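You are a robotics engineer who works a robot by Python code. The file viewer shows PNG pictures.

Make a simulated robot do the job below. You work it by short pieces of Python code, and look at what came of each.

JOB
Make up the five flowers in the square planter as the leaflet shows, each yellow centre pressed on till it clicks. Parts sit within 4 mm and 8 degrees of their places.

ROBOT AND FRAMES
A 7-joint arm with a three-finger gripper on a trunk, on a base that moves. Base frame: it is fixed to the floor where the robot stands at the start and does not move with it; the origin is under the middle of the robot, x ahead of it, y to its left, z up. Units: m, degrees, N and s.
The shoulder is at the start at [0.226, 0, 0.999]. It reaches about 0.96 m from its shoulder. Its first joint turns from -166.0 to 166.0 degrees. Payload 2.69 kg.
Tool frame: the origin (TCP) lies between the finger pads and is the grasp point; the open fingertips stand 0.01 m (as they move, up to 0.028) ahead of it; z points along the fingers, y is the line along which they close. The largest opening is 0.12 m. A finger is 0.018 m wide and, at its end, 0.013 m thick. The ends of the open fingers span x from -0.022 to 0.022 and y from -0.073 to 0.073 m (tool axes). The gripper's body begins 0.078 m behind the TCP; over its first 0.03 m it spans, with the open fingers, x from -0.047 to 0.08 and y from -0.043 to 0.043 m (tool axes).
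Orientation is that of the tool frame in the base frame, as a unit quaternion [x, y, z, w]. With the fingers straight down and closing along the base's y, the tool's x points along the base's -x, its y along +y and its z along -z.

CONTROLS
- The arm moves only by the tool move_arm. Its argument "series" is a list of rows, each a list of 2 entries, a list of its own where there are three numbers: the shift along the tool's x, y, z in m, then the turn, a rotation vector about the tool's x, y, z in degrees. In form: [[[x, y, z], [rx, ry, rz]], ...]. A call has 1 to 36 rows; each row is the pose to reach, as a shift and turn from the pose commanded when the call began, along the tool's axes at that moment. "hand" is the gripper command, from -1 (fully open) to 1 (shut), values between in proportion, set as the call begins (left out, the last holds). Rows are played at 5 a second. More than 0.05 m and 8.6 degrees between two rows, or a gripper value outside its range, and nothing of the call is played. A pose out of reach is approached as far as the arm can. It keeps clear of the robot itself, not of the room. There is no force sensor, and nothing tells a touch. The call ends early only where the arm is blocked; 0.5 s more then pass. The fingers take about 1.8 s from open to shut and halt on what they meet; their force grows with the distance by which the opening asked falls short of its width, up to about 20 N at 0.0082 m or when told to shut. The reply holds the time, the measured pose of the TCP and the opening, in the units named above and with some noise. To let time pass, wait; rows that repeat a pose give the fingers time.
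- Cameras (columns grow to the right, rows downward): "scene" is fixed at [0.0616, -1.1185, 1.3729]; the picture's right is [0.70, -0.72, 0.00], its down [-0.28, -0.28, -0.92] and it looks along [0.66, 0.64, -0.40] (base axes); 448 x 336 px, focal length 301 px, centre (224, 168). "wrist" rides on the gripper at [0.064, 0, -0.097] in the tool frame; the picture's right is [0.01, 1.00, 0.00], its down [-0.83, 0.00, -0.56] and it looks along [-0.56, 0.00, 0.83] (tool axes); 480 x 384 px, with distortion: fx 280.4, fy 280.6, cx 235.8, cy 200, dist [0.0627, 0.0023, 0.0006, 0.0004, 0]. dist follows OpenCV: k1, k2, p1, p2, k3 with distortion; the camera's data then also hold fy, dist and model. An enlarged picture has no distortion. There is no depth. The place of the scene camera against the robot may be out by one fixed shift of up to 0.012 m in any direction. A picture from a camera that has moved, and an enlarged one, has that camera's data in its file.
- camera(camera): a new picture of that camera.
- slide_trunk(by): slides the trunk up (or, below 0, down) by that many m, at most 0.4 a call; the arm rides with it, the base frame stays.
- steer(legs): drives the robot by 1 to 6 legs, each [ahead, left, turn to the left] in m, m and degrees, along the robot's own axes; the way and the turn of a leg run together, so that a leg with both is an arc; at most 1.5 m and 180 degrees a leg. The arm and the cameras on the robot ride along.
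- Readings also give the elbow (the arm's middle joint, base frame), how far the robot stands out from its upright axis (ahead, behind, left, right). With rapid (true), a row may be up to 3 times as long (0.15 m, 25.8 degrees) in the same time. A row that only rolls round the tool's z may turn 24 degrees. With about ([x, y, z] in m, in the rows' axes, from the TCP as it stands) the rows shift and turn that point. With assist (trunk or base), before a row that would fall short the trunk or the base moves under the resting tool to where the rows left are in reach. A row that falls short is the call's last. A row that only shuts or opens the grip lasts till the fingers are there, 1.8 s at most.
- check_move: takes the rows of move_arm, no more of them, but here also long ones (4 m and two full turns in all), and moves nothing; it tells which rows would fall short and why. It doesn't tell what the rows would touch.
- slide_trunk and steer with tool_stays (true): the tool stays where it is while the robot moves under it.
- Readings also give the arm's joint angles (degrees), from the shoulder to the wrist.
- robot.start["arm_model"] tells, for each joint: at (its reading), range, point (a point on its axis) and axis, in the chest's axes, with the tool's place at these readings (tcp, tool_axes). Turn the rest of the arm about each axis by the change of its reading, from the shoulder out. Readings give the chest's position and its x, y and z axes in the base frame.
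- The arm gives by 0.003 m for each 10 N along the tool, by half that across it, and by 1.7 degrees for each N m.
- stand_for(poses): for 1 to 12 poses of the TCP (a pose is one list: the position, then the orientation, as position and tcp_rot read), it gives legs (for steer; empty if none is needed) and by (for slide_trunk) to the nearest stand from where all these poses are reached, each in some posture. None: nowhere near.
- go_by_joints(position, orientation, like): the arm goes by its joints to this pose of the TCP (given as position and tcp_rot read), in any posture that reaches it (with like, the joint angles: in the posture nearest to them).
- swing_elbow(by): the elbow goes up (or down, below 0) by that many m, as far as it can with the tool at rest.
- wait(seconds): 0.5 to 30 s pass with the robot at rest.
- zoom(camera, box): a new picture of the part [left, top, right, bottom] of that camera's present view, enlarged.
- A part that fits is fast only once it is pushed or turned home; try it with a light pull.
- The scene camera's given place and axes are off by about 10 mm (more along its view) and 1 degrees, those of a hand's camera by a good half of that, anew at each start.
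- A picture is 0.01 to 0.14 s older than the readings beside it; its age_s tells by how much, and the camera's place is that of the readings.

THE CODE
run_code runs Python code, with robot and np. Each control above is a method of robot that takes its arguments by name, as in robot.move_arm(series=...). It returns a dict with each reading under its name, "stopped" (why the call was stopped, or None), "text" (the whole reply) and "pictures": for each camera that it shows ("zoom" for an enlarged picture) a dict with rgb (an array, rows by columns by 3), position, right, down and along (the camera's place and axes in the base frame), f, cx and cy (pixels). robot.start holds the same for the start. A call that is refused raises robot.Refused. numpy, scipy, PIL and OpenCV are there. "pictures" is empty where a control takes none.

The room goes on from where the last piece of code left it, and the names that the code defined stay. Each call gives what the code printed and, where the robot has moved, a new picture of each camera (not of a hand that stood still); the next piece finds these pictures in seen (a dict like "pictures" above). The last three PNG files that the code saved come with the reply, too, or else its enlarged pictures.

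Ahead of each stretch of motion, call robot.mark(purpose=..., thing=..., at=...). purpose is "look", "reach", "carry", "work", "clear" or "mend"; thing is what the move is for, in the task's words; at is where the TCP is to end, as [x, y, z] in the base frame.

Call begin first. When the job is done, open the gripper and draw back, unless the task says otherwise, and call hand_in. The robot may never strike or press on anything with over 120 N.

Request:
begin()

```text
The code runs in /workdir/runs/start0.
time: 0.0
position: [0.4322, 0.3774, 1.0107]
tcp_rot: [0.0, 1.0, 0.0, 0.0]
opening: 0.1199
joint angles: [-4.5, 109.4, -66.7, 104.6, -64.4, 106.1, -63.3]
elbow: [0.5566, 0.0574, 1.134]
trunk travel left (down, up): [-0.576, 0.037]
robot x, y, heading: [-0.0036, -0.0022, -0.0]
stands out: [0.63, 0.306, 0.46, 0.306]
chest position: [0.1262, 0.0001, 0.9988]
chest axes: [[1.0, 0.0, 0.0], [0.0, 1.0, 0.0], [0.0, 0.0, 1.0]]
at 0 s; pictures: scene, wrist
```

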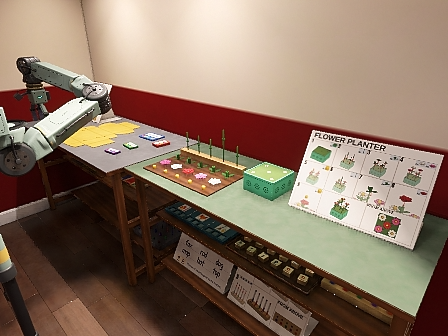

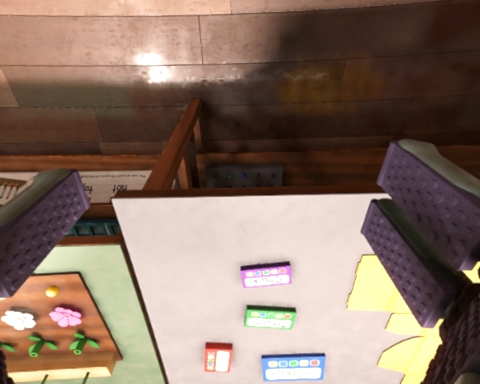

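```python
import numpy as np, cv2
from PIL import Image
print(robot.start.keys())
print(robot.start["arm_model"])
for k,v in robot.start["pictures"].items():
    print(k,{a:b for a,b in v.items() if a!='rgb'})
z=robot.zoom(camera="scene", box=[285,125,448,255])
print(z["text"])
p=z["pictures"]["zoom"]; print(p['rgb'].shape,{a:b for a,b in p.items() if a!='rgb'})
Image.fromarray(p['rgb']).save('leaf.png')
z=robot.zoom(camera="scene", box=[135,120,305,215])
Image.fromarray(z["pictures"]["zoom"]['rgb']).save('tray.png')
```

```text
dict_keys(['stopped', 'text', 'time', 'position', 'tcp_rot', 'opening', 'joint angles', 'elbow', 'trunk travel left (down, up)', 'robot x, y, heading', 'stands out', 'chest position', 'chest axes', 'pictures', 'arm_model'])
{'at': [-4.48, 109.37, -66.72, 104.59, -64.41, 106.07, -63.25], 'range': [[-164.0, 164.0], [-66.0, 124.0], [-147.0, 147.0], [2.0, 147.0], [-164.0, 164.0], [-115.0, 115.0], [-172.0, 172.0]], 'point': [[0.1, 0.0, 0.1], [0.1, 0.0, 0.0], [0.2016, 0.008, 0.0358], [0.4314, 0.0585, 0.1326], [0.4119, 0.1679, 0.1791], [0.3059, 0.3778, 0.247], [0.3059, 0.3779, 0.177]], 'axis': [[0.0, 0.0, -1.0], [0.0781, -0.9969, 0.0], [0.9405, 0.0737, 0.3317], [-0.2729, -0.4178, 0.8666], [-0.4328, 0.8578, 0.2773], [-0.8928, -0.4505, 0.0001], [-0.0003, 0.0005, -1.0]], 'slides': [False, False, False, False, False, False, False], 'tcp': [0.3059, 0.378, 0.0116], 'tool_axes': [[-1.0, -0.0005, 0.0003], [-0.0005, 1.0, 0.0005], [-0.0003, 0.0005, -1.0]]}
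scene {'position': array([ 0.0616, -1.1185,  1.3729]), 'right': array([ 0.6964, -0.7176,  0.    ]), 'down': array([-0.2842, -0.2758, -0.9182]), 'along': array([ 0.6589,  0.6395, -0.3961]), 'f': 301.2, 'cx': 224.0, 'cy': 168.0, 'age_s': 0.051}
wrist {'position': array([0.3687, 0.3788, 1.1094]), 'right': array([-5.2e-03,  1.0e+00, -1.0e-04]), 'down': array([0.8315, 0.0044, 0.5556]), 'along': array([ 0.5556,  0.0028, -0.8315]), 'f': 280.4, 'cx': 235.8, 'cy': 200.0, 'fy': 280.6, 'dist': array([0.0627, 0.0023, 0.0006, 0.0004, 0.    ]), 'model': 'radial', 'age_s': 0.05}
2.58 times; it has an f, cx and cy of its own
(336, 448, 3) {'position': array([ 0.0616, -1.1185,  1.3729]), 'right': array([ 0.6964, -0.7176,  0.    ]), 'down': array([-0.2842, -0.2758, -0.9182]), 'along': array([ 0.6589,  0.6395, -0.3961]), 'f': 778.5, 'cx': -131.0, 'cy': 111.1, 'age_s': 0.051}
at 0 s; pictures: leaf.png, tray.png
```

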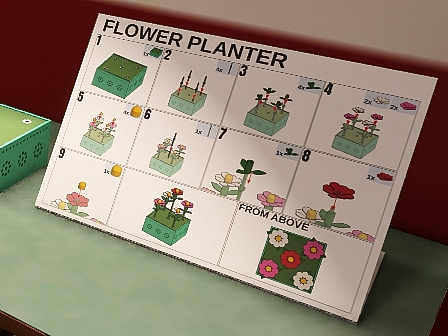

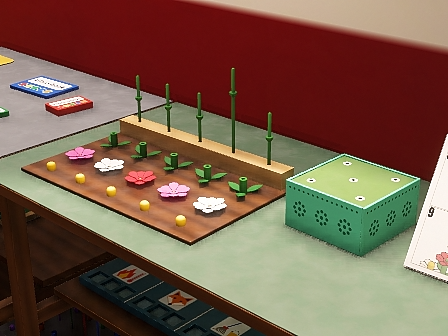

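```python
def zs(cam, box, name, up=2):
    z=robot.zoom(camera=cam, box=box)
    p=z["pictures"]["zoom"]
    im=Image.fromarray(p['rgb'])
    if up!=1: im=im.resize((im.width*up,im.height*up),Image.LANCZOS)
    im.save(name)
    return p
zs("scene",[300,135,375,191],'a.png')
zs("scene",[365,145,440,201],'b.png')
zs("scene",[295,170,370,226],'c.png')
```

```text
at 0 s; pictures: a.png, b.png, c.png
```

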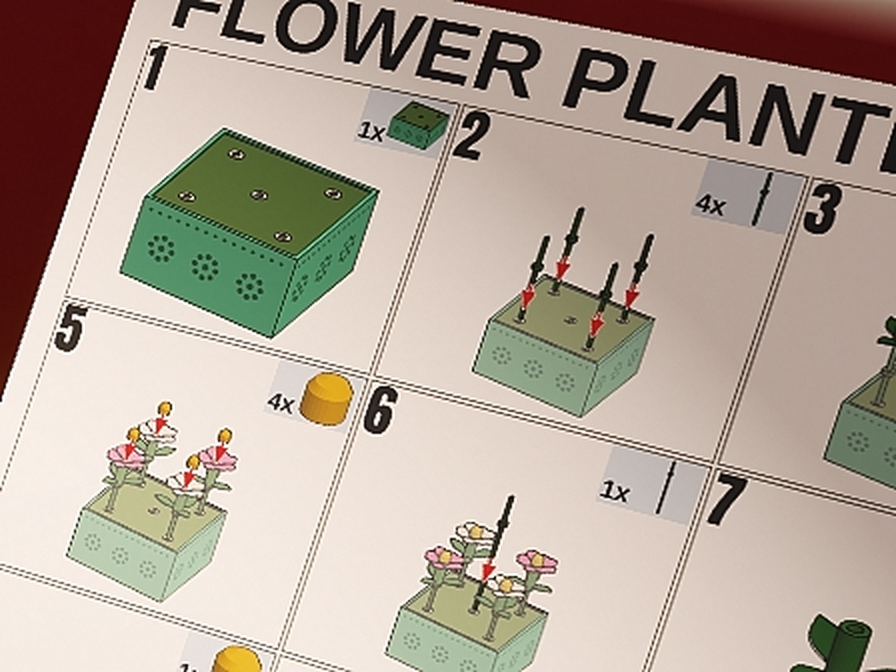

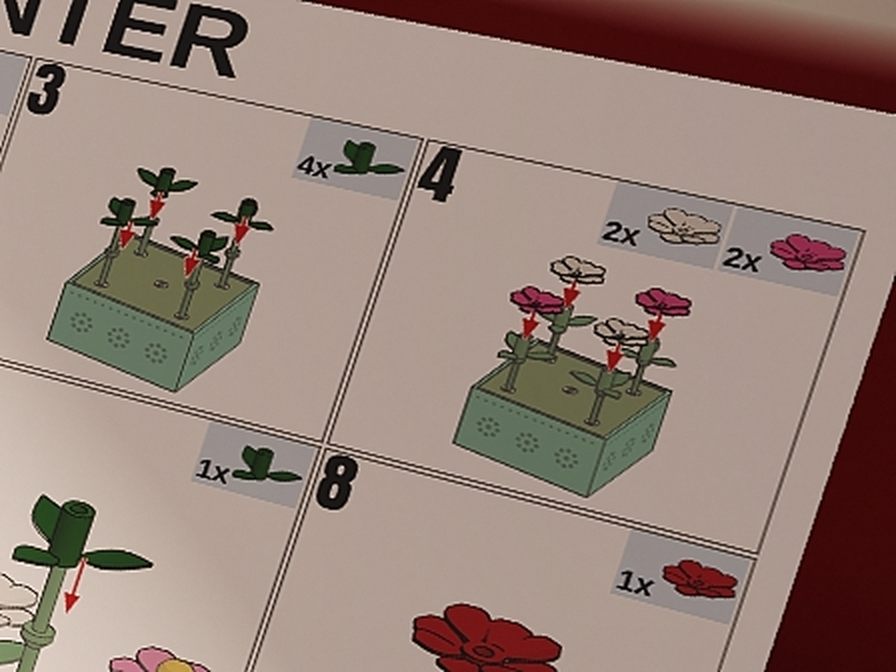

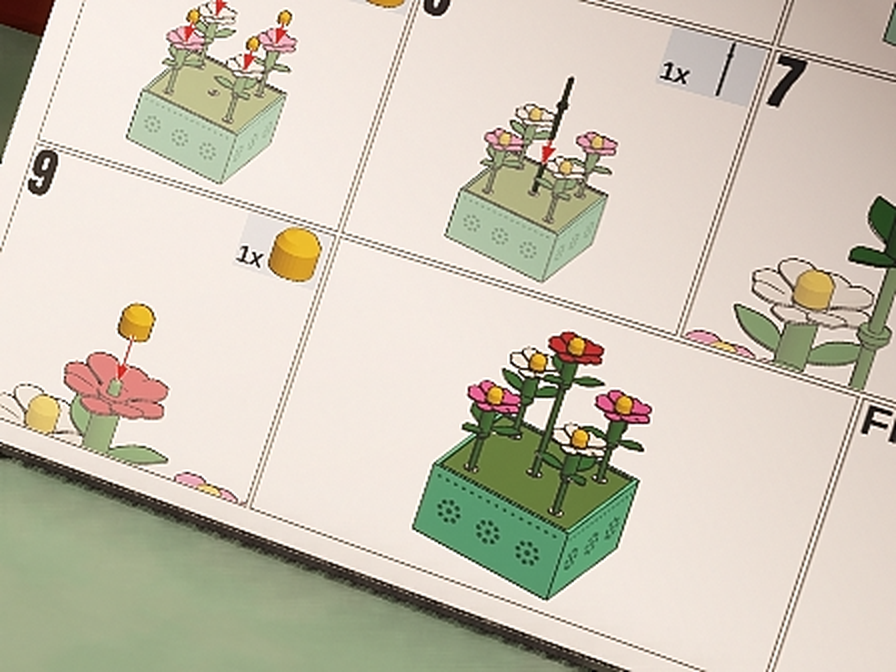

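```python
zs("scene",[355,175,430,231],'a.png')
zs("scene",[350,195,425,251],'b.png')
zs("scene",[232,152,307,208],'c.png')
```

```text
at 0 s; pictures: a.png, b.png, c.png
```

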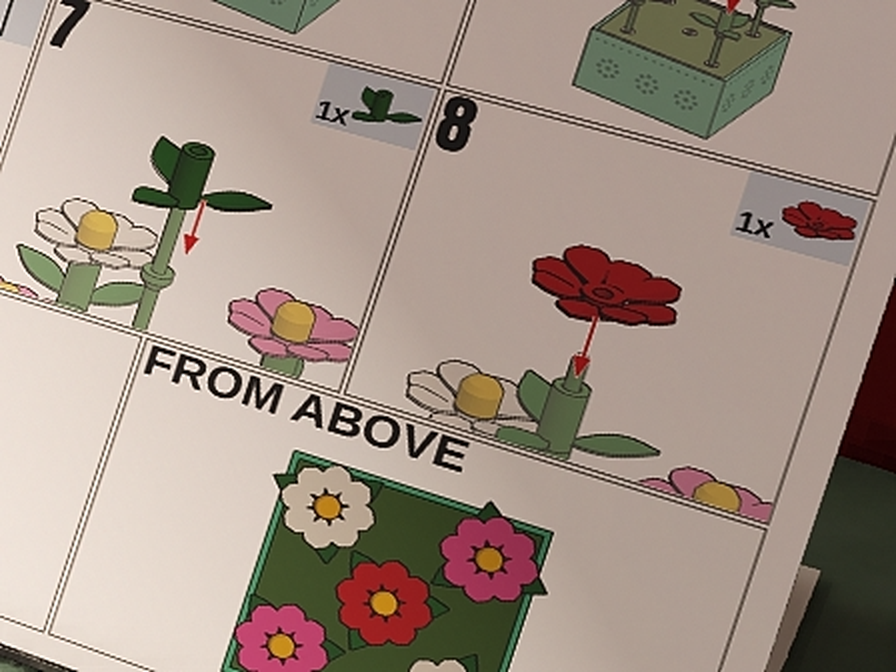

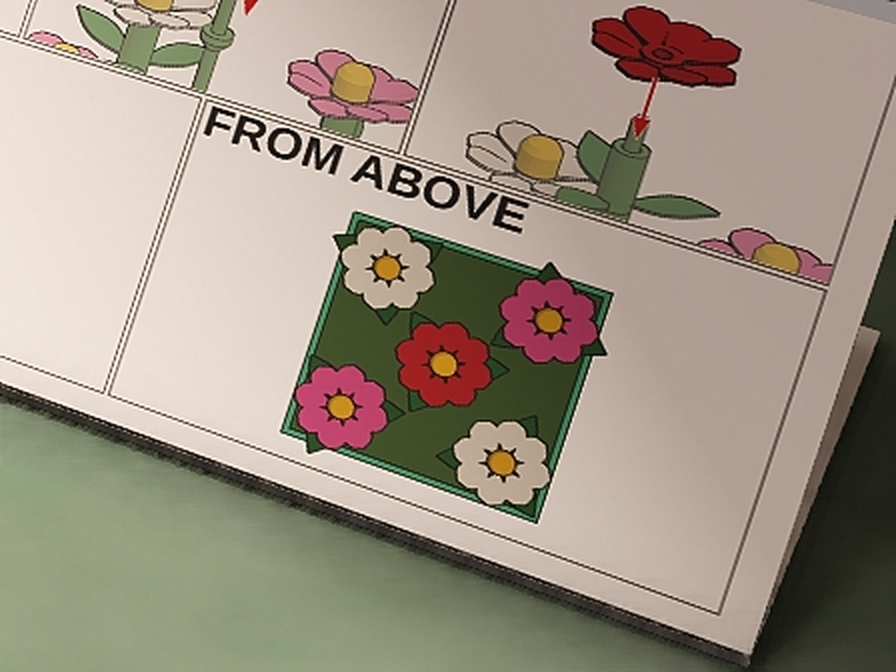

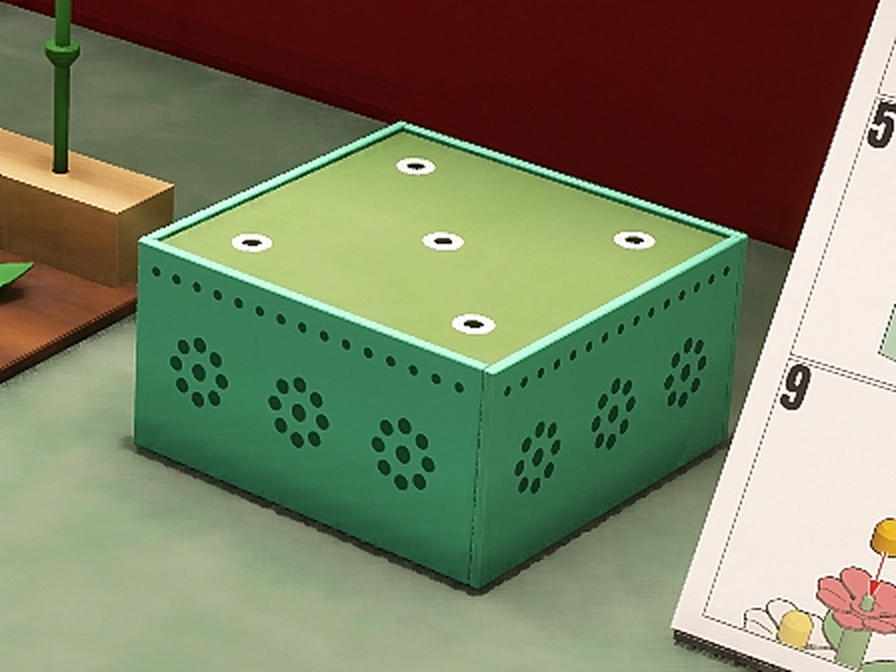

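```python
P={}
P['s1']=zs("scene",[175,122,250,178],'a.png')
P['s2']=zs("scene",[140,145,215,201],'b.png')
P['s3']=zs("scene",[175,150,250,206],'c.png')
```

```text
at 0 s; pictures: a.png, b.png, c.png
```

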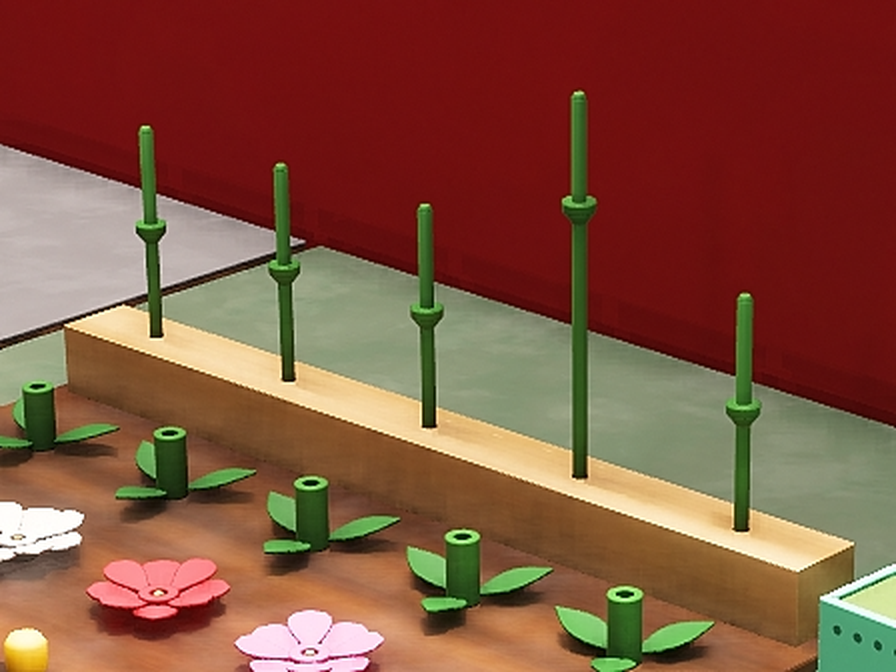

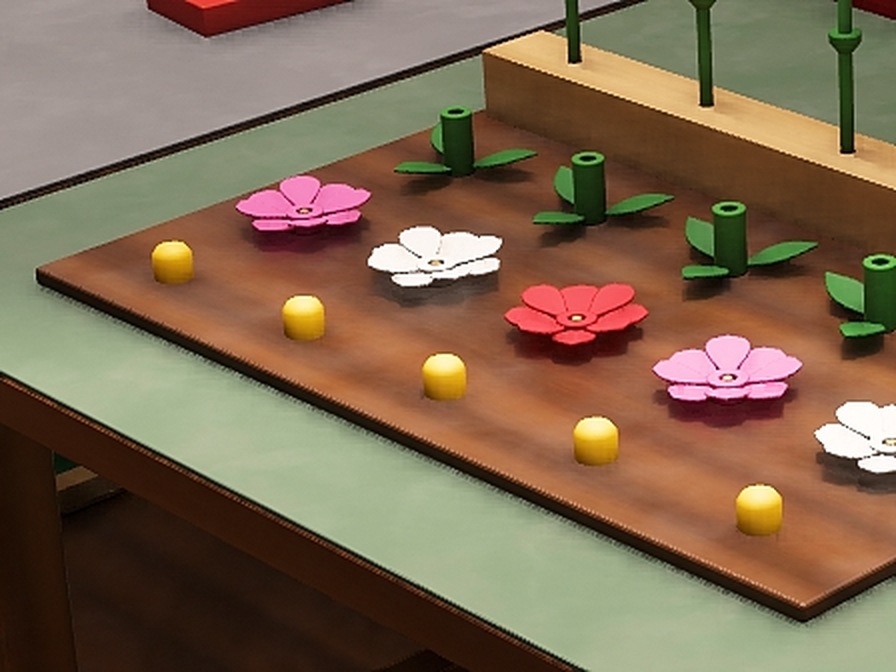

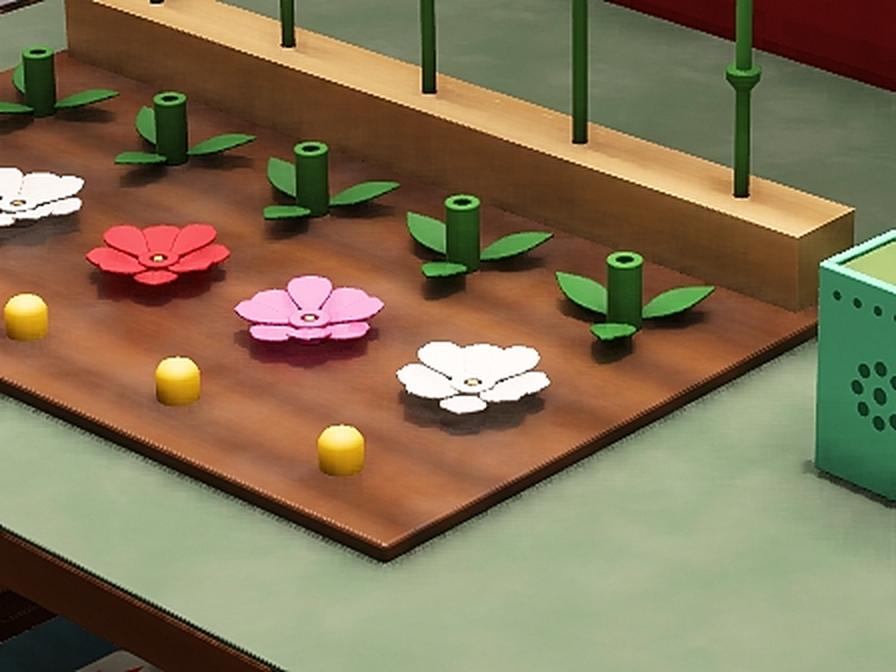

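```python
P['w1']=zs("wrist",[0,264,150,384],'a.png')
print({a:b for a,b in P['w1'].items() if a!='rgb'},P['w1']['rgb'].shape)
P['s0']=zs("scene",[0,0,448,336],'b.png')
P['s4']=zs("scene",[232,152,307,208],'c.png')
```

```text
{'position': array([0.3687, 0.3788, 1.1094]), 'right': array([-5.2e-03,  1.0e+00, -1.0e-04]), 'down': array([0.8315, 0.0044, 0.5556]), 'along': array([ 0.5556,  0.0028, -0.8315]), 'f': 920.2, 'cx': 747.0, 'cy': -200.6, 'age_s': 0.05} (384, 480, 3)
at 0 s; pictures: a.png, b.png, c.png
```

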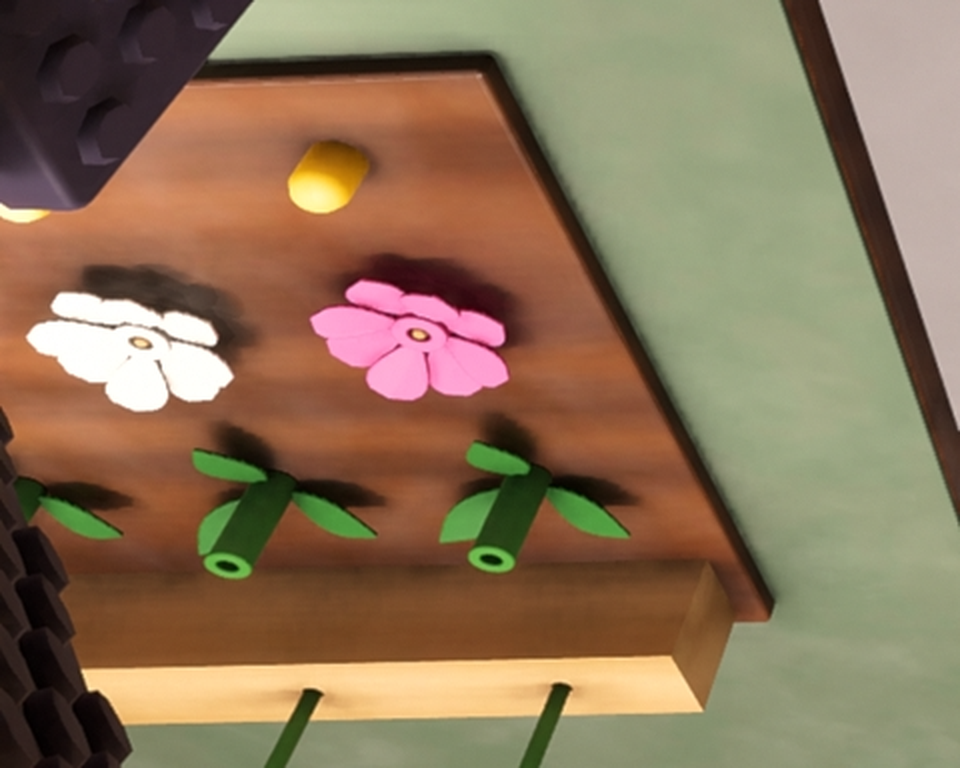

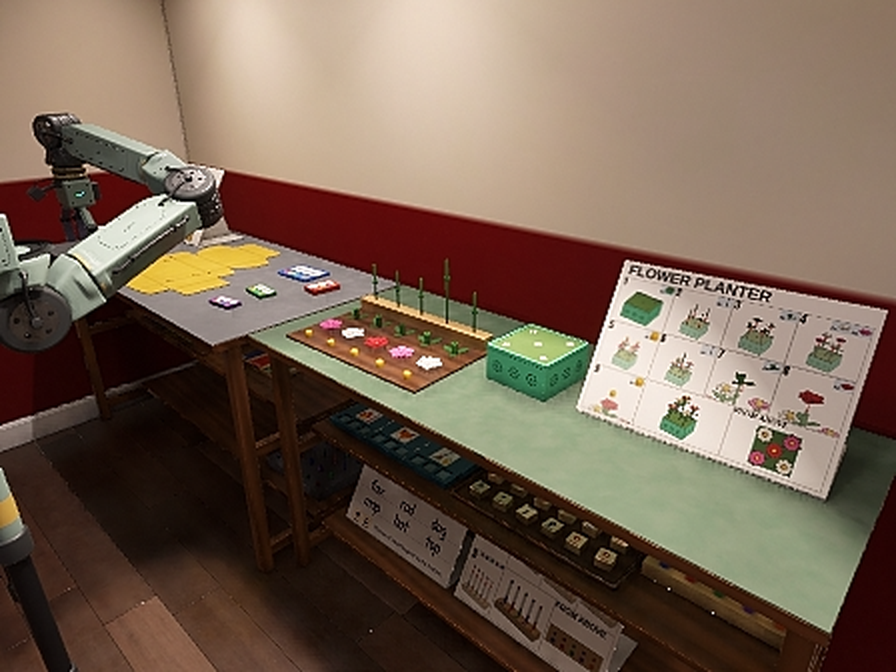

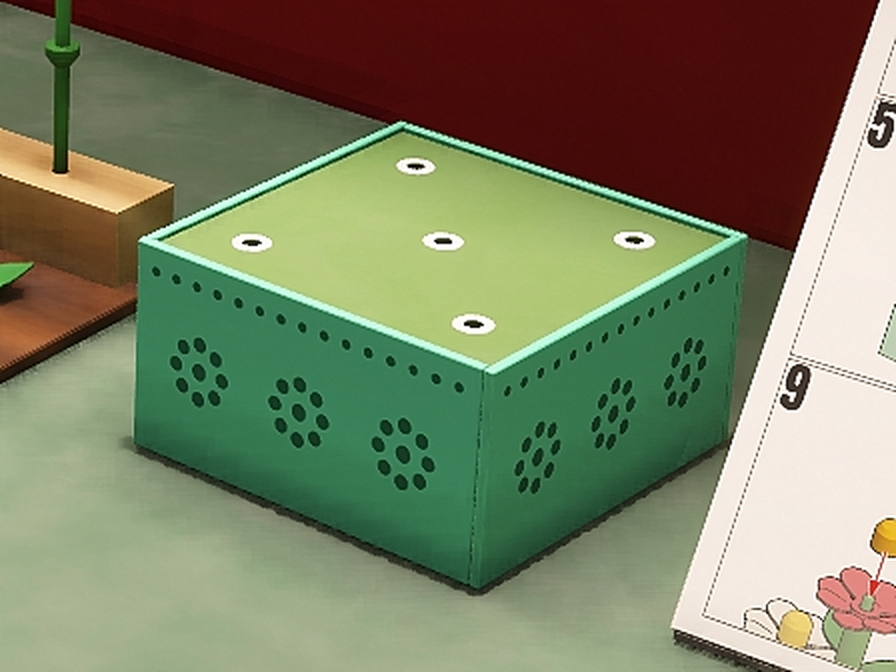

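```python
def ray(p,u,v,up=2):
    u=(u+0.5)/up-0.5; v=(v+0.5)/up-0.5
    d=p['along']+p['right']*(u-p['cx'])/p['f']+p['down']*(v-p['cy'])/p.get('fy',p['f'])
    return np.array(p['position']),d/np.linalg.norm(d)
def tri(rays):
    A=np.zeros((3,3));b=np.zeros(3)
    for o,d in rays:
        M=np.eye(3)-np.outer(d,d);A+=M;b+=M@o
    x=np.linalg.solve(A,b)
    return x,[round(float(np.linalg.norm(np.cross(x-o,d))),4) for o,d in rays]
def onz(r,z):
    o,d=r; return o+d*(z-o[2])/d[2]
np.set_printoptions(precision=4,suppress=True)
pairs={'pinkc':((305,211),(419,335)),'whitec':((436,263),(142,343)),'leaf1':((456,111),(492,560)),'leaf2':((588,158),(228,566)),
'st1base':((573,61),(561,688)),'st2base':((706,104),(313,693)),'traycorner':((37,270),(484,72)),'barFLtop':((484,50),(671,657)),'barBLtop':((543,32),(703,711))}
for k,(a,b) in pairs.items():
    print(k,*tri([ray(P['s2'],*a),ray(P['w1'],*b)]))
```

```text
pinkc [0.8548 0.0667 0.7903] [0.011, 0.011]
whitec [ 0.8596 -0.0164  0.7899] [0.0109, 0.0109]
leaf1 [0.9406 0.0713 0.8102] [0.0112, 0.0112]
leaf2 [ 0.9451 -0.0123  0.8098] [0.0112, 0.0112]
st1base [1.0102 0.0751 0.8143] [0.0109, 0.0109]
st2base [ 1.0153 -0.0085  0.814 ] [0.0112, 0.0112]
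traycorner [0.7524 0.1127 0.7817] [0.0109, 0.0109]
barFLtop [0.9917 0.1156 0.8139] [0.0112, 0.0112]
barBLtop [1.0276 0.1174 0.8132] [0.0109, 0.0109]
at 0 s; pictures: none, as the robot has not moved
```

```python
zt=0.80
for k,uv in {'pink1':(305,211),'white1':(436,263),'red':(577,318),'pink2':(728,378)}.items(): print(k,onz(ray(P['s2'],*uv),zt))
print('white2',onz(ray(P['s3'],473,382),zt))
for uv in [(156,336),(289,380),(429,427),(580,477),(741,530)]: print('stembase',onz(ray(P['s1'],*uv),zt+0.024))
def height(p,uvb,uvt,zb):
    b=onz(ray(p,*uvb),zb); o,d=ray(p,*uvt)
    t=np.dot((b-o)[:2],d[:2])/np.dot(d[:2],d[:2]); return (o+t*d)[2]-zb
print('stem h',height(P['s1'],(741,530),(745,294),zt+.024),'collar',height(P['s1'],(741,530),(743,408),zt+.024))
print('long h',height(P['s1'],(580,477),(579,92),zt+.024),'collar',height(P['s1'],(580,477),(579,204),zt+.024))
print('bar h',height(P['s3'],(797,309),(799,237),zt-.008))
print('leaf h',height(P['s3'],(624,325),(624,259),zt-.008))
print('centre h',height(P['s3'],(341,465),(341,428),zt-.008))
print('planter h',height(P['s4'],(477,590),(489,371),zt-.014), onz(ray(P['s4'],477,590),zt-.014))
for uv in [(252,242),(415,166),(442,241),(634,240),(473,324)]: print('hole',onz(ray(P['s4'],*uv),zt-.014+0.079))
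for uv in [(139,239),(402,123),(747,236),(489,371)]: print('corner',onz(ray(P['s4'],*uv),zt-.014+0.081))
for uv in [(575,411),(826,498),(250,337),(830,635)]: print('leaflet/table',onz(ray(P['s0'],*uv),zt-.014))
d=np.linalg.norm(onz(ray(P['s3'],473,382),zt)-P['s3']['position']); print(d, 'mm/px',d/P['s3']['f']/2*1000)
```

```text
pink1 [0.8602 0.0655 0.8   ]
white1 [ 0.8642 -0.0185  0.8   ]
red [ 0.8689 -0.102   0.8   ]
pink2 [ 0.8728 -0.186   0.8   ]
white2 [ 0.8775 -0.2695  0.8   ]
stembase [1.0154 0.0751 0.824 ]
stembase [ 1.0197 -0.0095  0.824 ]
stembase [ 1.0234 -0.0935  0.824 ]
stembase [ 1.0276 -0.1776  0.824 ]
stembase [ 1.0321 -0.261   0.824 ]
stem h 0.09735982275297639 collar 0.051005563861113545
long h 0.16075323216900284 collar 0.1154577667265777
bar h 0.03024443692994727
leaf h 0.02752749526685283
centre h 0.014513112857736155
planter h 0.07980980657965597 [ 0.9328 -0.5344  0.786 ]
hole [ 0.9594 -0.4142  0.865 ]
hole [ 1.0531 -0.414   0.865 ]
hole [ 1.0058 -0.4608  0.865 ]
hole [ 1.0527 -0.508   0.865 ]
hole [ 0.9586 -0.5081  0.865 ]
corner [ 0.9307 -0.3875  0.867 ]
corner [ 1.079  -0.3885  0.867 ]
corner [ 1.0789 -0.5365  0.867 ]
corner [ 0.9301 -0.5348  0.867 ]
leaflet/table [ 0.9483 -0.5949  0.786 ]
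leaflet/table [ 0.9929 -1.0126  0.786 ]
leaflet/table [0.6963 0.1766 0.786 ]
leaflet/table [ 0.723  -1.0851  0.786 ]
1.3094850082446081 mm/px 0.3639075723223122
at 0 s; pictures: none, as the robot has not moved
```

```python
P['g1']=zs("wrist",[300,120,480,384],'a.png')
P['g2']=zs("scene",[0,70,75,126],'b.png')
P['g3']=zs("wrist",[0,120,180,384],'c.png')
from scipy.spatial.transform import Rotation as Rot
q=[0,1,0,0]
poses=[[[x,y,z],q] for x,y,z in [(0.78,0.06,0.8),(0.8,-0.27,0.8),(1.02,0.075,0.9),(1.02,0.075,1.03),(1.05,-0.51,1.05),(1.005,-0.46,1.12)]]
try:
    print(robot.stand_for(poses=poses)['text'])
except Exception as e:
    print(e)
    print(robot.stand_for(poses=[p[0]+p[1] for p in poses])['text'])
```

```text
a pose must be a list of 7 entries
legs: [[0.3, -0.225, 0.0]]
by: 0.0
at 0 s; pictures: scene, wrist, a.png, b.png, c.png
```

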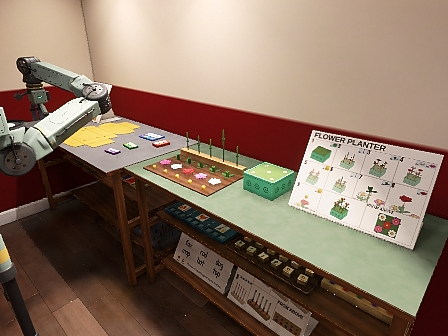

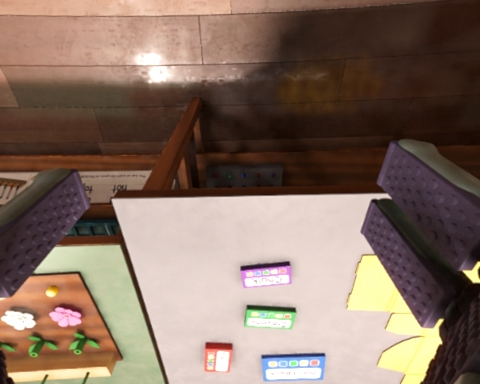

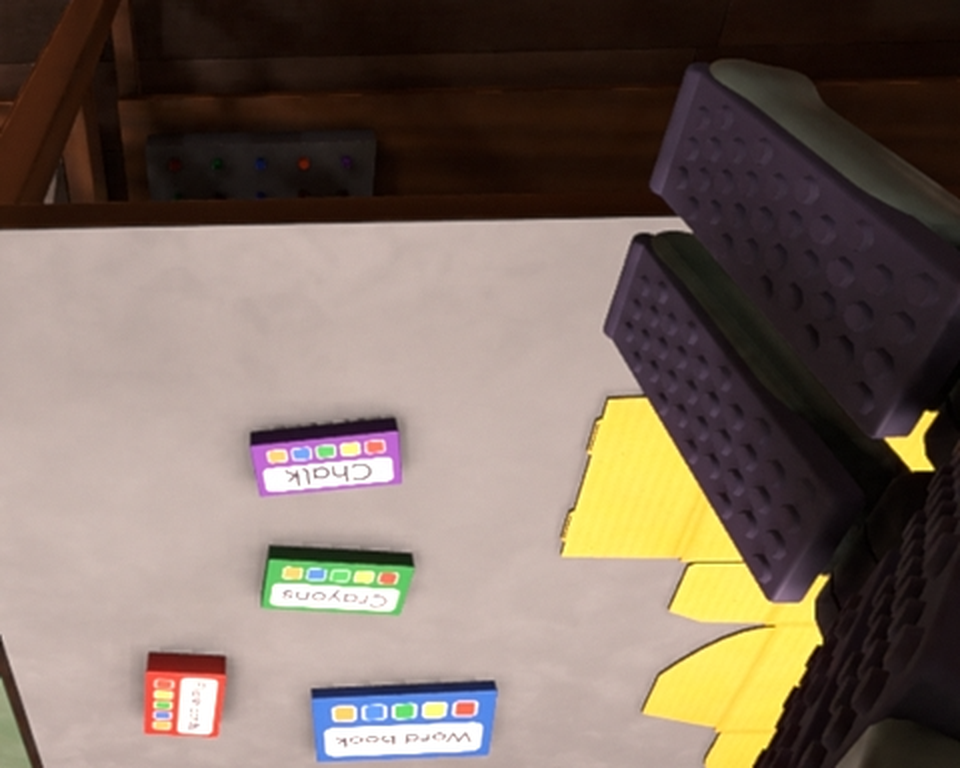

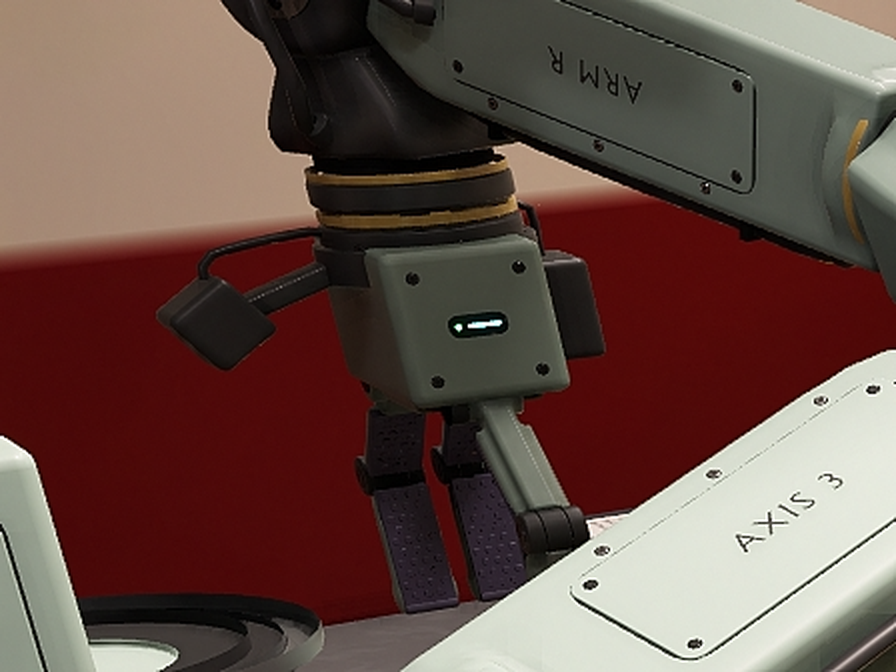

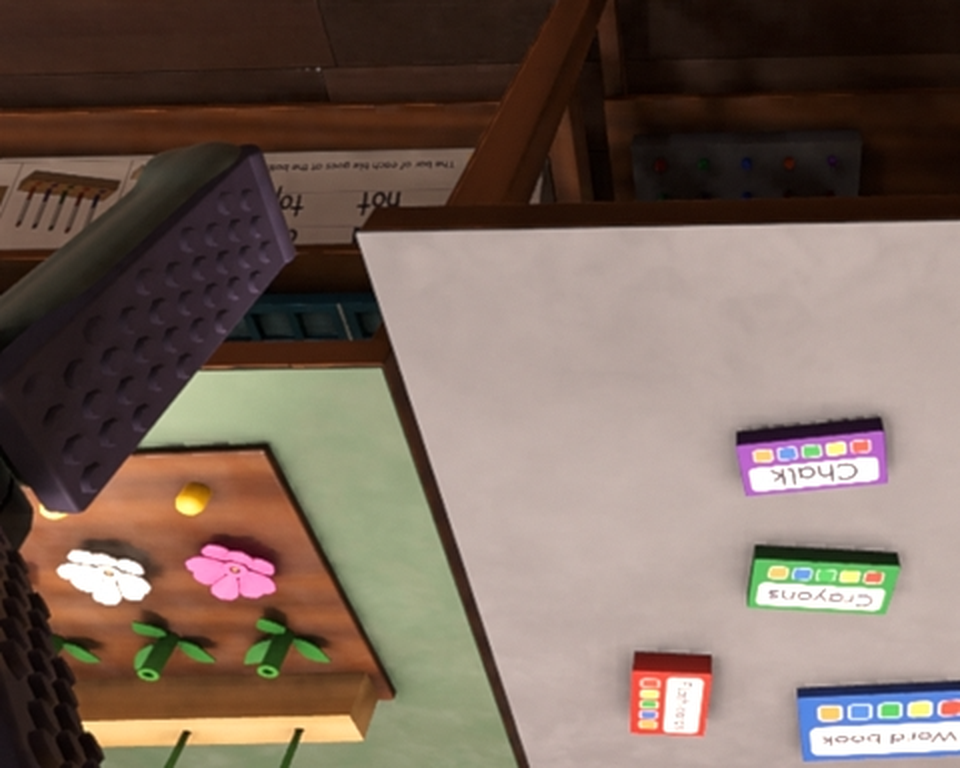

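```python
R0=Rot.from_quat(robot.start['tcp_rot']).as_matrix(); p0=np.array(robot.start['position'])
def ony(p,uv,y):
    o,d=ray(p,*uv); o=R0.T@(o-p0); d=R0.T@d
    return o+d*(y-o[1])/d[1]
for uv in [(693,65),(651,188),(878,435),(636,238),(604,330),(778,600)]: print(ony(P['g1'],uv,0.06))
for uv in [(258,150),(295,252),(78,510)]: print(ony(P['g3'],uv,-0.06))
w=robot.start['pictures']['wrist']
print(R0.T@(w['position']-p0),R0.T@w['right'],R0.T@w['down'],R0.T@w['along'])
# rectify FROM ABOVE
acc=[]
for i in range(4):
    acc.append(robot.zoom(camera="scene",box=[350,195,425,251])['pictures']['zoom']['rgb'].astype(float))
im=np.mean(acc,0).astype(np.uint8)
src=(np.array([[354,211],[613,293],[537,522],[281,431]],np.float32)+.5)/2-.5
dst=np.array([[100,100],[800,100],[800,800],[100,800]],np.float32)
H=cv2.getPerspectiveTransform(src,dst)
o=cv2.warpPerspective(im,H,(900,900),flags=cv2.INTER_CUBIC)
o=(255*(o/255.)**0.7).astype(np.uint8)
Image.fromarray(o).save('a.png')
```

```text
[0.0226 0.06   0.0025]
[0.0041 0.06   0.0029]
[ 0.0066  0.06   -0.0455]
[-0.0041  0.06    0.0026]
[-0.022   0.06    0.0032]
[-0.0186  0.06   -0.0457]
[ 0.0112 -0.06   -0.0003]
[-0.0056 -0.06    0.0002]
[-0.003  -0.06   -0.0468]
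[ 0.0635  0.0014 -0.0987] [0.0052 1.     0.0001] [-0.8315  0.0044 -0.5556] [-0.5556  0.0028  0.8315]
at 0 s; pictures: a.png
```

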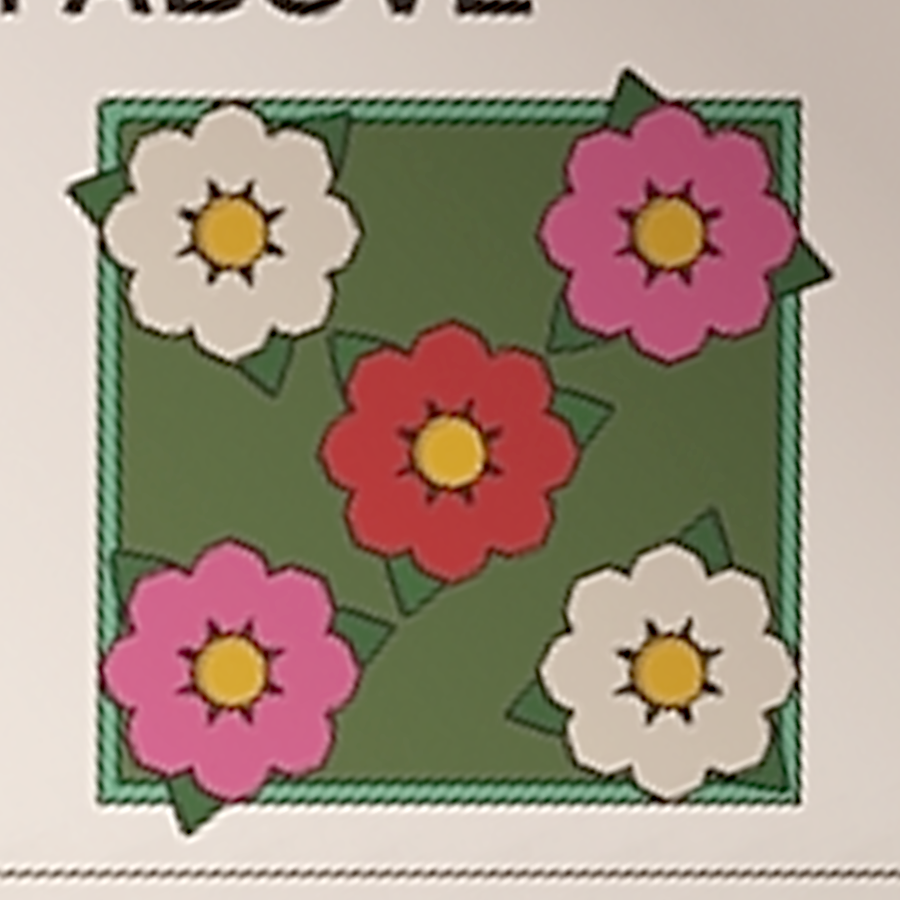

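```python
import time
def RT(yaw=0,tilt=0):
    return Rot.from_euler('z',yaw,degrees=True).as_matrix()@Rot.from_euler('y',-tilt,degrees=True).as_matrix()@np.diag([-1.,1,-1])
print(RT(0,30))
def ps(p,yaw=0,tilt=0): return list(map(float,p))+list(map(float,Rot.from_matrix(RT(yaw,tilt)).as_quat()))
AM=robot.start['arm_model']
def fk(qd,chest):
    T=np.eye(4); pts=[]
    for i in range(7):
        a=np.array(AM['axis'][i]);a=a/np.linalg.norm(a);c=np.array(AM['point'][i])
        pts.append((T@np.r_[c,1])[:3]+chest)
        Ri=Rot.from_rotvec(a*np.radians(qd[i]-AM['at'][i])).as_matrix()
        Ti=np.eye(4);Ti[:3,:3]=Ri;Ti[:3,3]=c-Ri@c
        T=T@Ti
    return (T@np.r_[AM['tcp'],1])[:3]+chest, T[:3,:3]@np.array(AM['tool_axes']).T, pts
from scipy.optimize import least_squares
def ik(p,R,chest,q0):
    lo,hi=np.array(AM['range']).T
    def f(q):
        pp,RR,_=fk(q,chest)
        return np.r_[(pp-p)*1000,Rot.from_matrix(RR@R.T).as_rotvec()*300,(q-q0)*0.003,0.05*np.maximum(0,q-hi+20),0.05*np.maximum(0,lo+20-q)]
    s=least_squares(f,np.clip(q0,lo+1,hi-1),bounds=(lo,hi))
    return s.x,np.linalg.norm(s.fun[:6]),fk(s.x,chest)[2][3]
tests=[((1.02,0.075,0.91),0,30),((1.02,0.075,0.97),0,30),((1.05,-0.51,1.0),0,30),((1.005,-0.46,1.09),0,25),((1.05,-0.51,1.0),0,0),((1.005,-0.46,1.07),0,0),((0.96,-0.41,0.95),0,0),((0.94,0.07,0.83),0,0),((0.78,0.06,0.82),0,0),((0.795,-0.27,0.82),0,0),((0.795,-0.27,1.0),0,0)]
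for bx,by in [(0.30,-0.22),(0.33,-0.25)]:
    q=np.array(AM['at']);print(bx,by)
    for p,yaw,t in tests:
        q,e,el=ik(np.array(p),RT(yaw,t),np.array([0.1298+bx,by,1.0]),q)
        print(p,t,q.round(0),round(e,1),el.round(2))
print(robot.stand_for(poses=[ps(*t) for t in tests])['text'])
```

```text
[[-0.866  0.     0.5  ]
 [ 0.     1.     0.   ]
 [-0.5    0.    -0.866]]
0.3 -0.22
(1.02, 0.075, 0.91) 30 [  16.  104.  -84.  106. -105.   92.  -90.] 0.0 [ 0.87 -0.28  1.09]
(1.02, 0.075, 0.97) 30 [  16.  106.  -77.  102. -101.   97.  -94.] 0.0 [ 0.87 -0.28  1.11]
(1.05, -0.51, 1.0) 30 [  82.   95.  -64.   96.  -90.   87. -165.] 0.0 [ 0.61 -0.57  1.04]
(1.005, -0.46, 1.09) 25 [  81.  105.  -57.   95.  -80.   97. -159.] 0.0 [ 0.61 -0.55  1.11]
(1.05, -0.51, 1.0) 0 [  62.  101.  -67.   68.  -88.  115. -172.] 3.2 [ 0.72 -0.52  1.08]
(1.005, -0.46, 1.07) 0 [  69.  115.  -72.   75.  -69.  112. -166.] 0.0 [ 0.68 -0.51  1.16]
(0.96, -0.41, 0.95) 0 [  78.  108.  -76.  103.  -69.   99. -152.] 0.0 [ 0.63 -0.55  1.12]
(0.94, 0.07, 0.83) 0 [ 17. 103. -91. 102. -78.  87. -95.] 0.0 [ 0.88 -0.29  1.08]
(0.78, 0.06, 0.82) 0 [ 17. 104. -87. 128. -77.  83. -69.] 0.0 [ 0.87 -0.29  1.09]
(0.795, -0.27, 0.82) 0 [  84.   93.  -79.  146.  -79.   93. -117.] 0.0 [ 0.6  -0.57  1.03]
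(0.795, -0.27, 1.0) 0 [  86.  110.  -53.  132.  -50.  101. -123.] 0.0 [ 0.58 -0.55  1.14]
0.33 -0.25
(1.02, 0.075, 0.91) 30 [  12.  104.  -83.  107. -105.   95.  -86.] 0.0 [ 0.91 -0.29  1.09]
(1.02, 0.075, 0.97) 30 [  11.  108.  -78.  103. -100.   99.  -89.] 0.0 [ 0.9  -0.28  1.12]
(1.05, -0.51, 1.0) 30 [  84.   93.  -61.  104.  -91.   89. -159.] 0.0 [ 0.63 -0.6   1.03]
(1.005, -0.46, 1.09) 25 [  84.  106.  -55.  103.  -76.   97. -154.] 0.0 [ 0.62 -0.59  1.12]
(1.05, -0.51, 1.0) 0 [  70.  110.  -77.   78.  -73.  106. -167.] 0.0 [ 0.71 -0.55  1.13]
(1.005, -0.46, 1.07) 0 [  73.  115.  -70.   85.  -65.  110. -159.] 0.0 [ 0.68 -0.55  1.17]
(0.96, -0.41, 0.95) 0 [  81.  108.  -73.  110.  -68.   99. -146.] 0.0 [ 0.65 -0.58  1.12]
(0.94, 0.07, 0.83) 0 [ 12. 103. -90. 103. -78.  87. -89.] 0.0 [ 0.91 -0.29  1.08]
(0.78, 0.06, 0.82) 0 [ 10. 104. -88. 127. -77.  83. -63.] 0.0 [ 0.91 -0.28  1.09]
(0.795, -0.27, 0.82) 0 [  78.   89.  -76.  147.  -77.   99. -110.] 23.7 [ 0.67 -0.59  1.  ]
(0.795, -0.27, 1.0) 0 [  83.  110.  -48.  136.  -46.  101. -115.] 0.0 [ 0.63 -0.58  1.14]
legs: [[0.3, -0.3, 0.0]]
by: 0.0
at 0 s; pictures: scene, wrist
```

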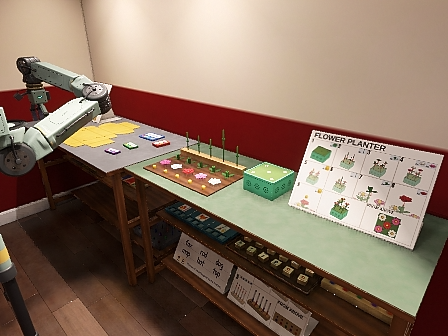

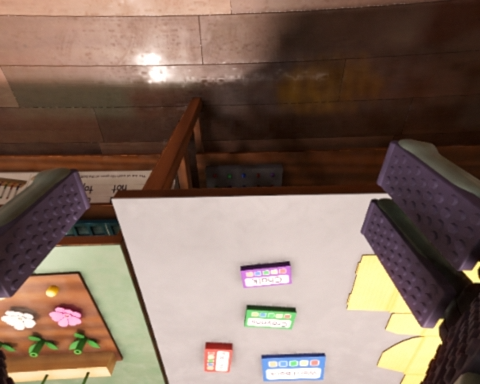

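```python
robot.mark(purpose="reach",thing="first short stem",at=[1.015,0.075,0.915])
r=robot.steer(legs=[[0.30,-0.23,0]])
print(r['text'])
c=robot.camera(camera="wrist"); print(c.keys()); print(c['text'])
z=robot.zoom(camera="wrist",box=[100,100,200,180]); print(z.keys())
```

```text
time: 2.5
position: [0.7309, 0.1458, 1.0109]
tcp_rot: [0.001, 1.0, 0.0, 0.0]
opening: 0.1199
joint angles: [-4.5, 109.4, -66.7, 104.6, -64.4, 106.0, -63.3]
elbow: [0.8561, -0.1719, 1.1346]
trunk travel left (down, up): [-0.576, 0.037]
robot x, y, heading: [0.2969, -0.2329, -0.2]
stands out: [0.63, 0.306, 0.46, 0.306]
chest position: [0.4239, -0.2308, 0.9978]
chest axes: [[1.0, -0.0016, 0.0002], [0.0016, 1.0, -0.0002], [-0.0002, 0.0002, 1.0]]
dict_keys(['stopped', 'text', 'taken', 'pictures'])
taken
dict_keys(['stopped', 'text', '4.84 times; it has an f, cx and cy of its own', 'pictures'])
at 3 s; pictures: scene, wrist, 029_zoom.png
```

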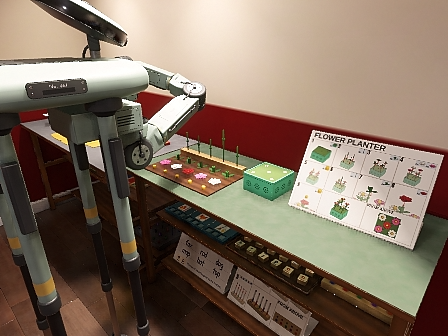

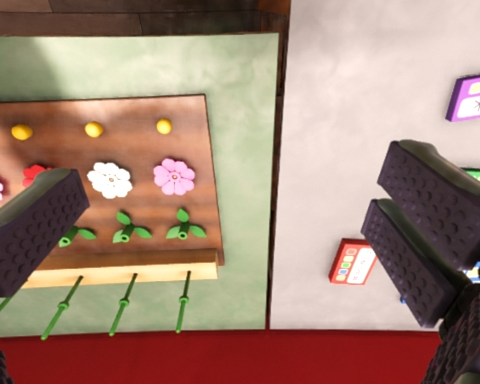

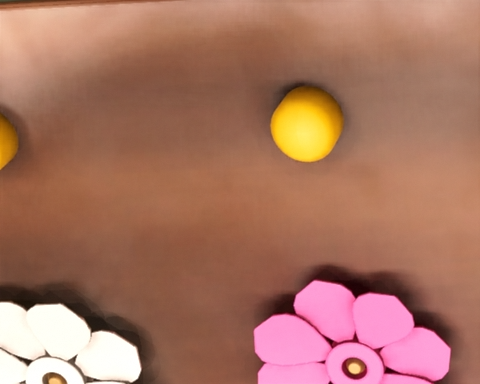

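```python
cs=[robot.camera(camera="wrist")['pictures']['wrist'] for i in range(12)]
print(np.array([c['position'] for c in cs]).std(0)*1000, np.degrees(np.array([c['along'] for c in cs]).std(0)), np.degrees(np.array([c['right'] for c in cs]).std(0)))
print(np.array([c['position'] for c in cs]))
t=time.time()
P['t1']=zs("wrist",[135,150,215,214],'a.png');print(time.time()-t)
P['t2']=zs("wrist",[145,195,225,259],'b.png')
P['t3']=zs("wrist",[100,255,200,335],'c.png')
for k in ['t1','t2','t3']: print({a:b for a,b in P[k].items() if a!='rgb'})
```

```text
[0. 0. 0.] [0. 0. 0.] [0. 0. 0.]
[[0.6672 0.1463 1.108 ]
 [0.6672 0.1463 1.108 ]
 [0.6672 0.1463 1.108 ]
 [0.6672 0.1463 1.108 ]
 [0.6672 0.1463 1.108 ]
 [0.6672 0.1463 1.108 ]
 [0.6672 0.1463 1.108 ]
 [0.6672 0.1463 1.108 ]
 [0.6672 0.1463 1.108 ]
 [0.6672 0.1463 1.108 ]
 [0.6672 0.1463 1.108 ]
 [0.6672 0.1463 1.108 ]]
0.9307019710540771
{'position': array([0.6672, 0.1463, 1.108 ]), 'right': array([-0.0037,  1.    ,  0.0025]), 'down': array([0.832 , 0.0016, 0.5547]), 'along': array([ 0.5547,  0.0041, -0.832 ]), 'f': 1686.5, 'cx': 603.2, 'cy': 299.7, 'age_s': 0.052}
{'position': array([0.6672, 0.1463, 1.108 ]), 'right': array([-0.0037,  1.    ,  0.0025]), 'down': array([0.832 , 0.0016, 0.5547]), 'along': array([ 0.5547,  0.0041, -0.832 ]), 'f': 1688.6, 'cx': 544.0, 'cy': 30.1, 'age_s': 0.052}
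{'position': array([0.6672, 0.1463, 1.108 ]), 'right': array([-0.0037,  1.    ,  0.0025]), 'down': array([0.832 , 0.0016, 0.5547]), 'along': array([ 0.5547,  0.0041, -0.832 ]), 'f': 1367.5, 'cx': 651.7, 'cy': -263.7, 'age_s': 0.052}
at 3 s; pictures: a.png, b.png, c.png
```

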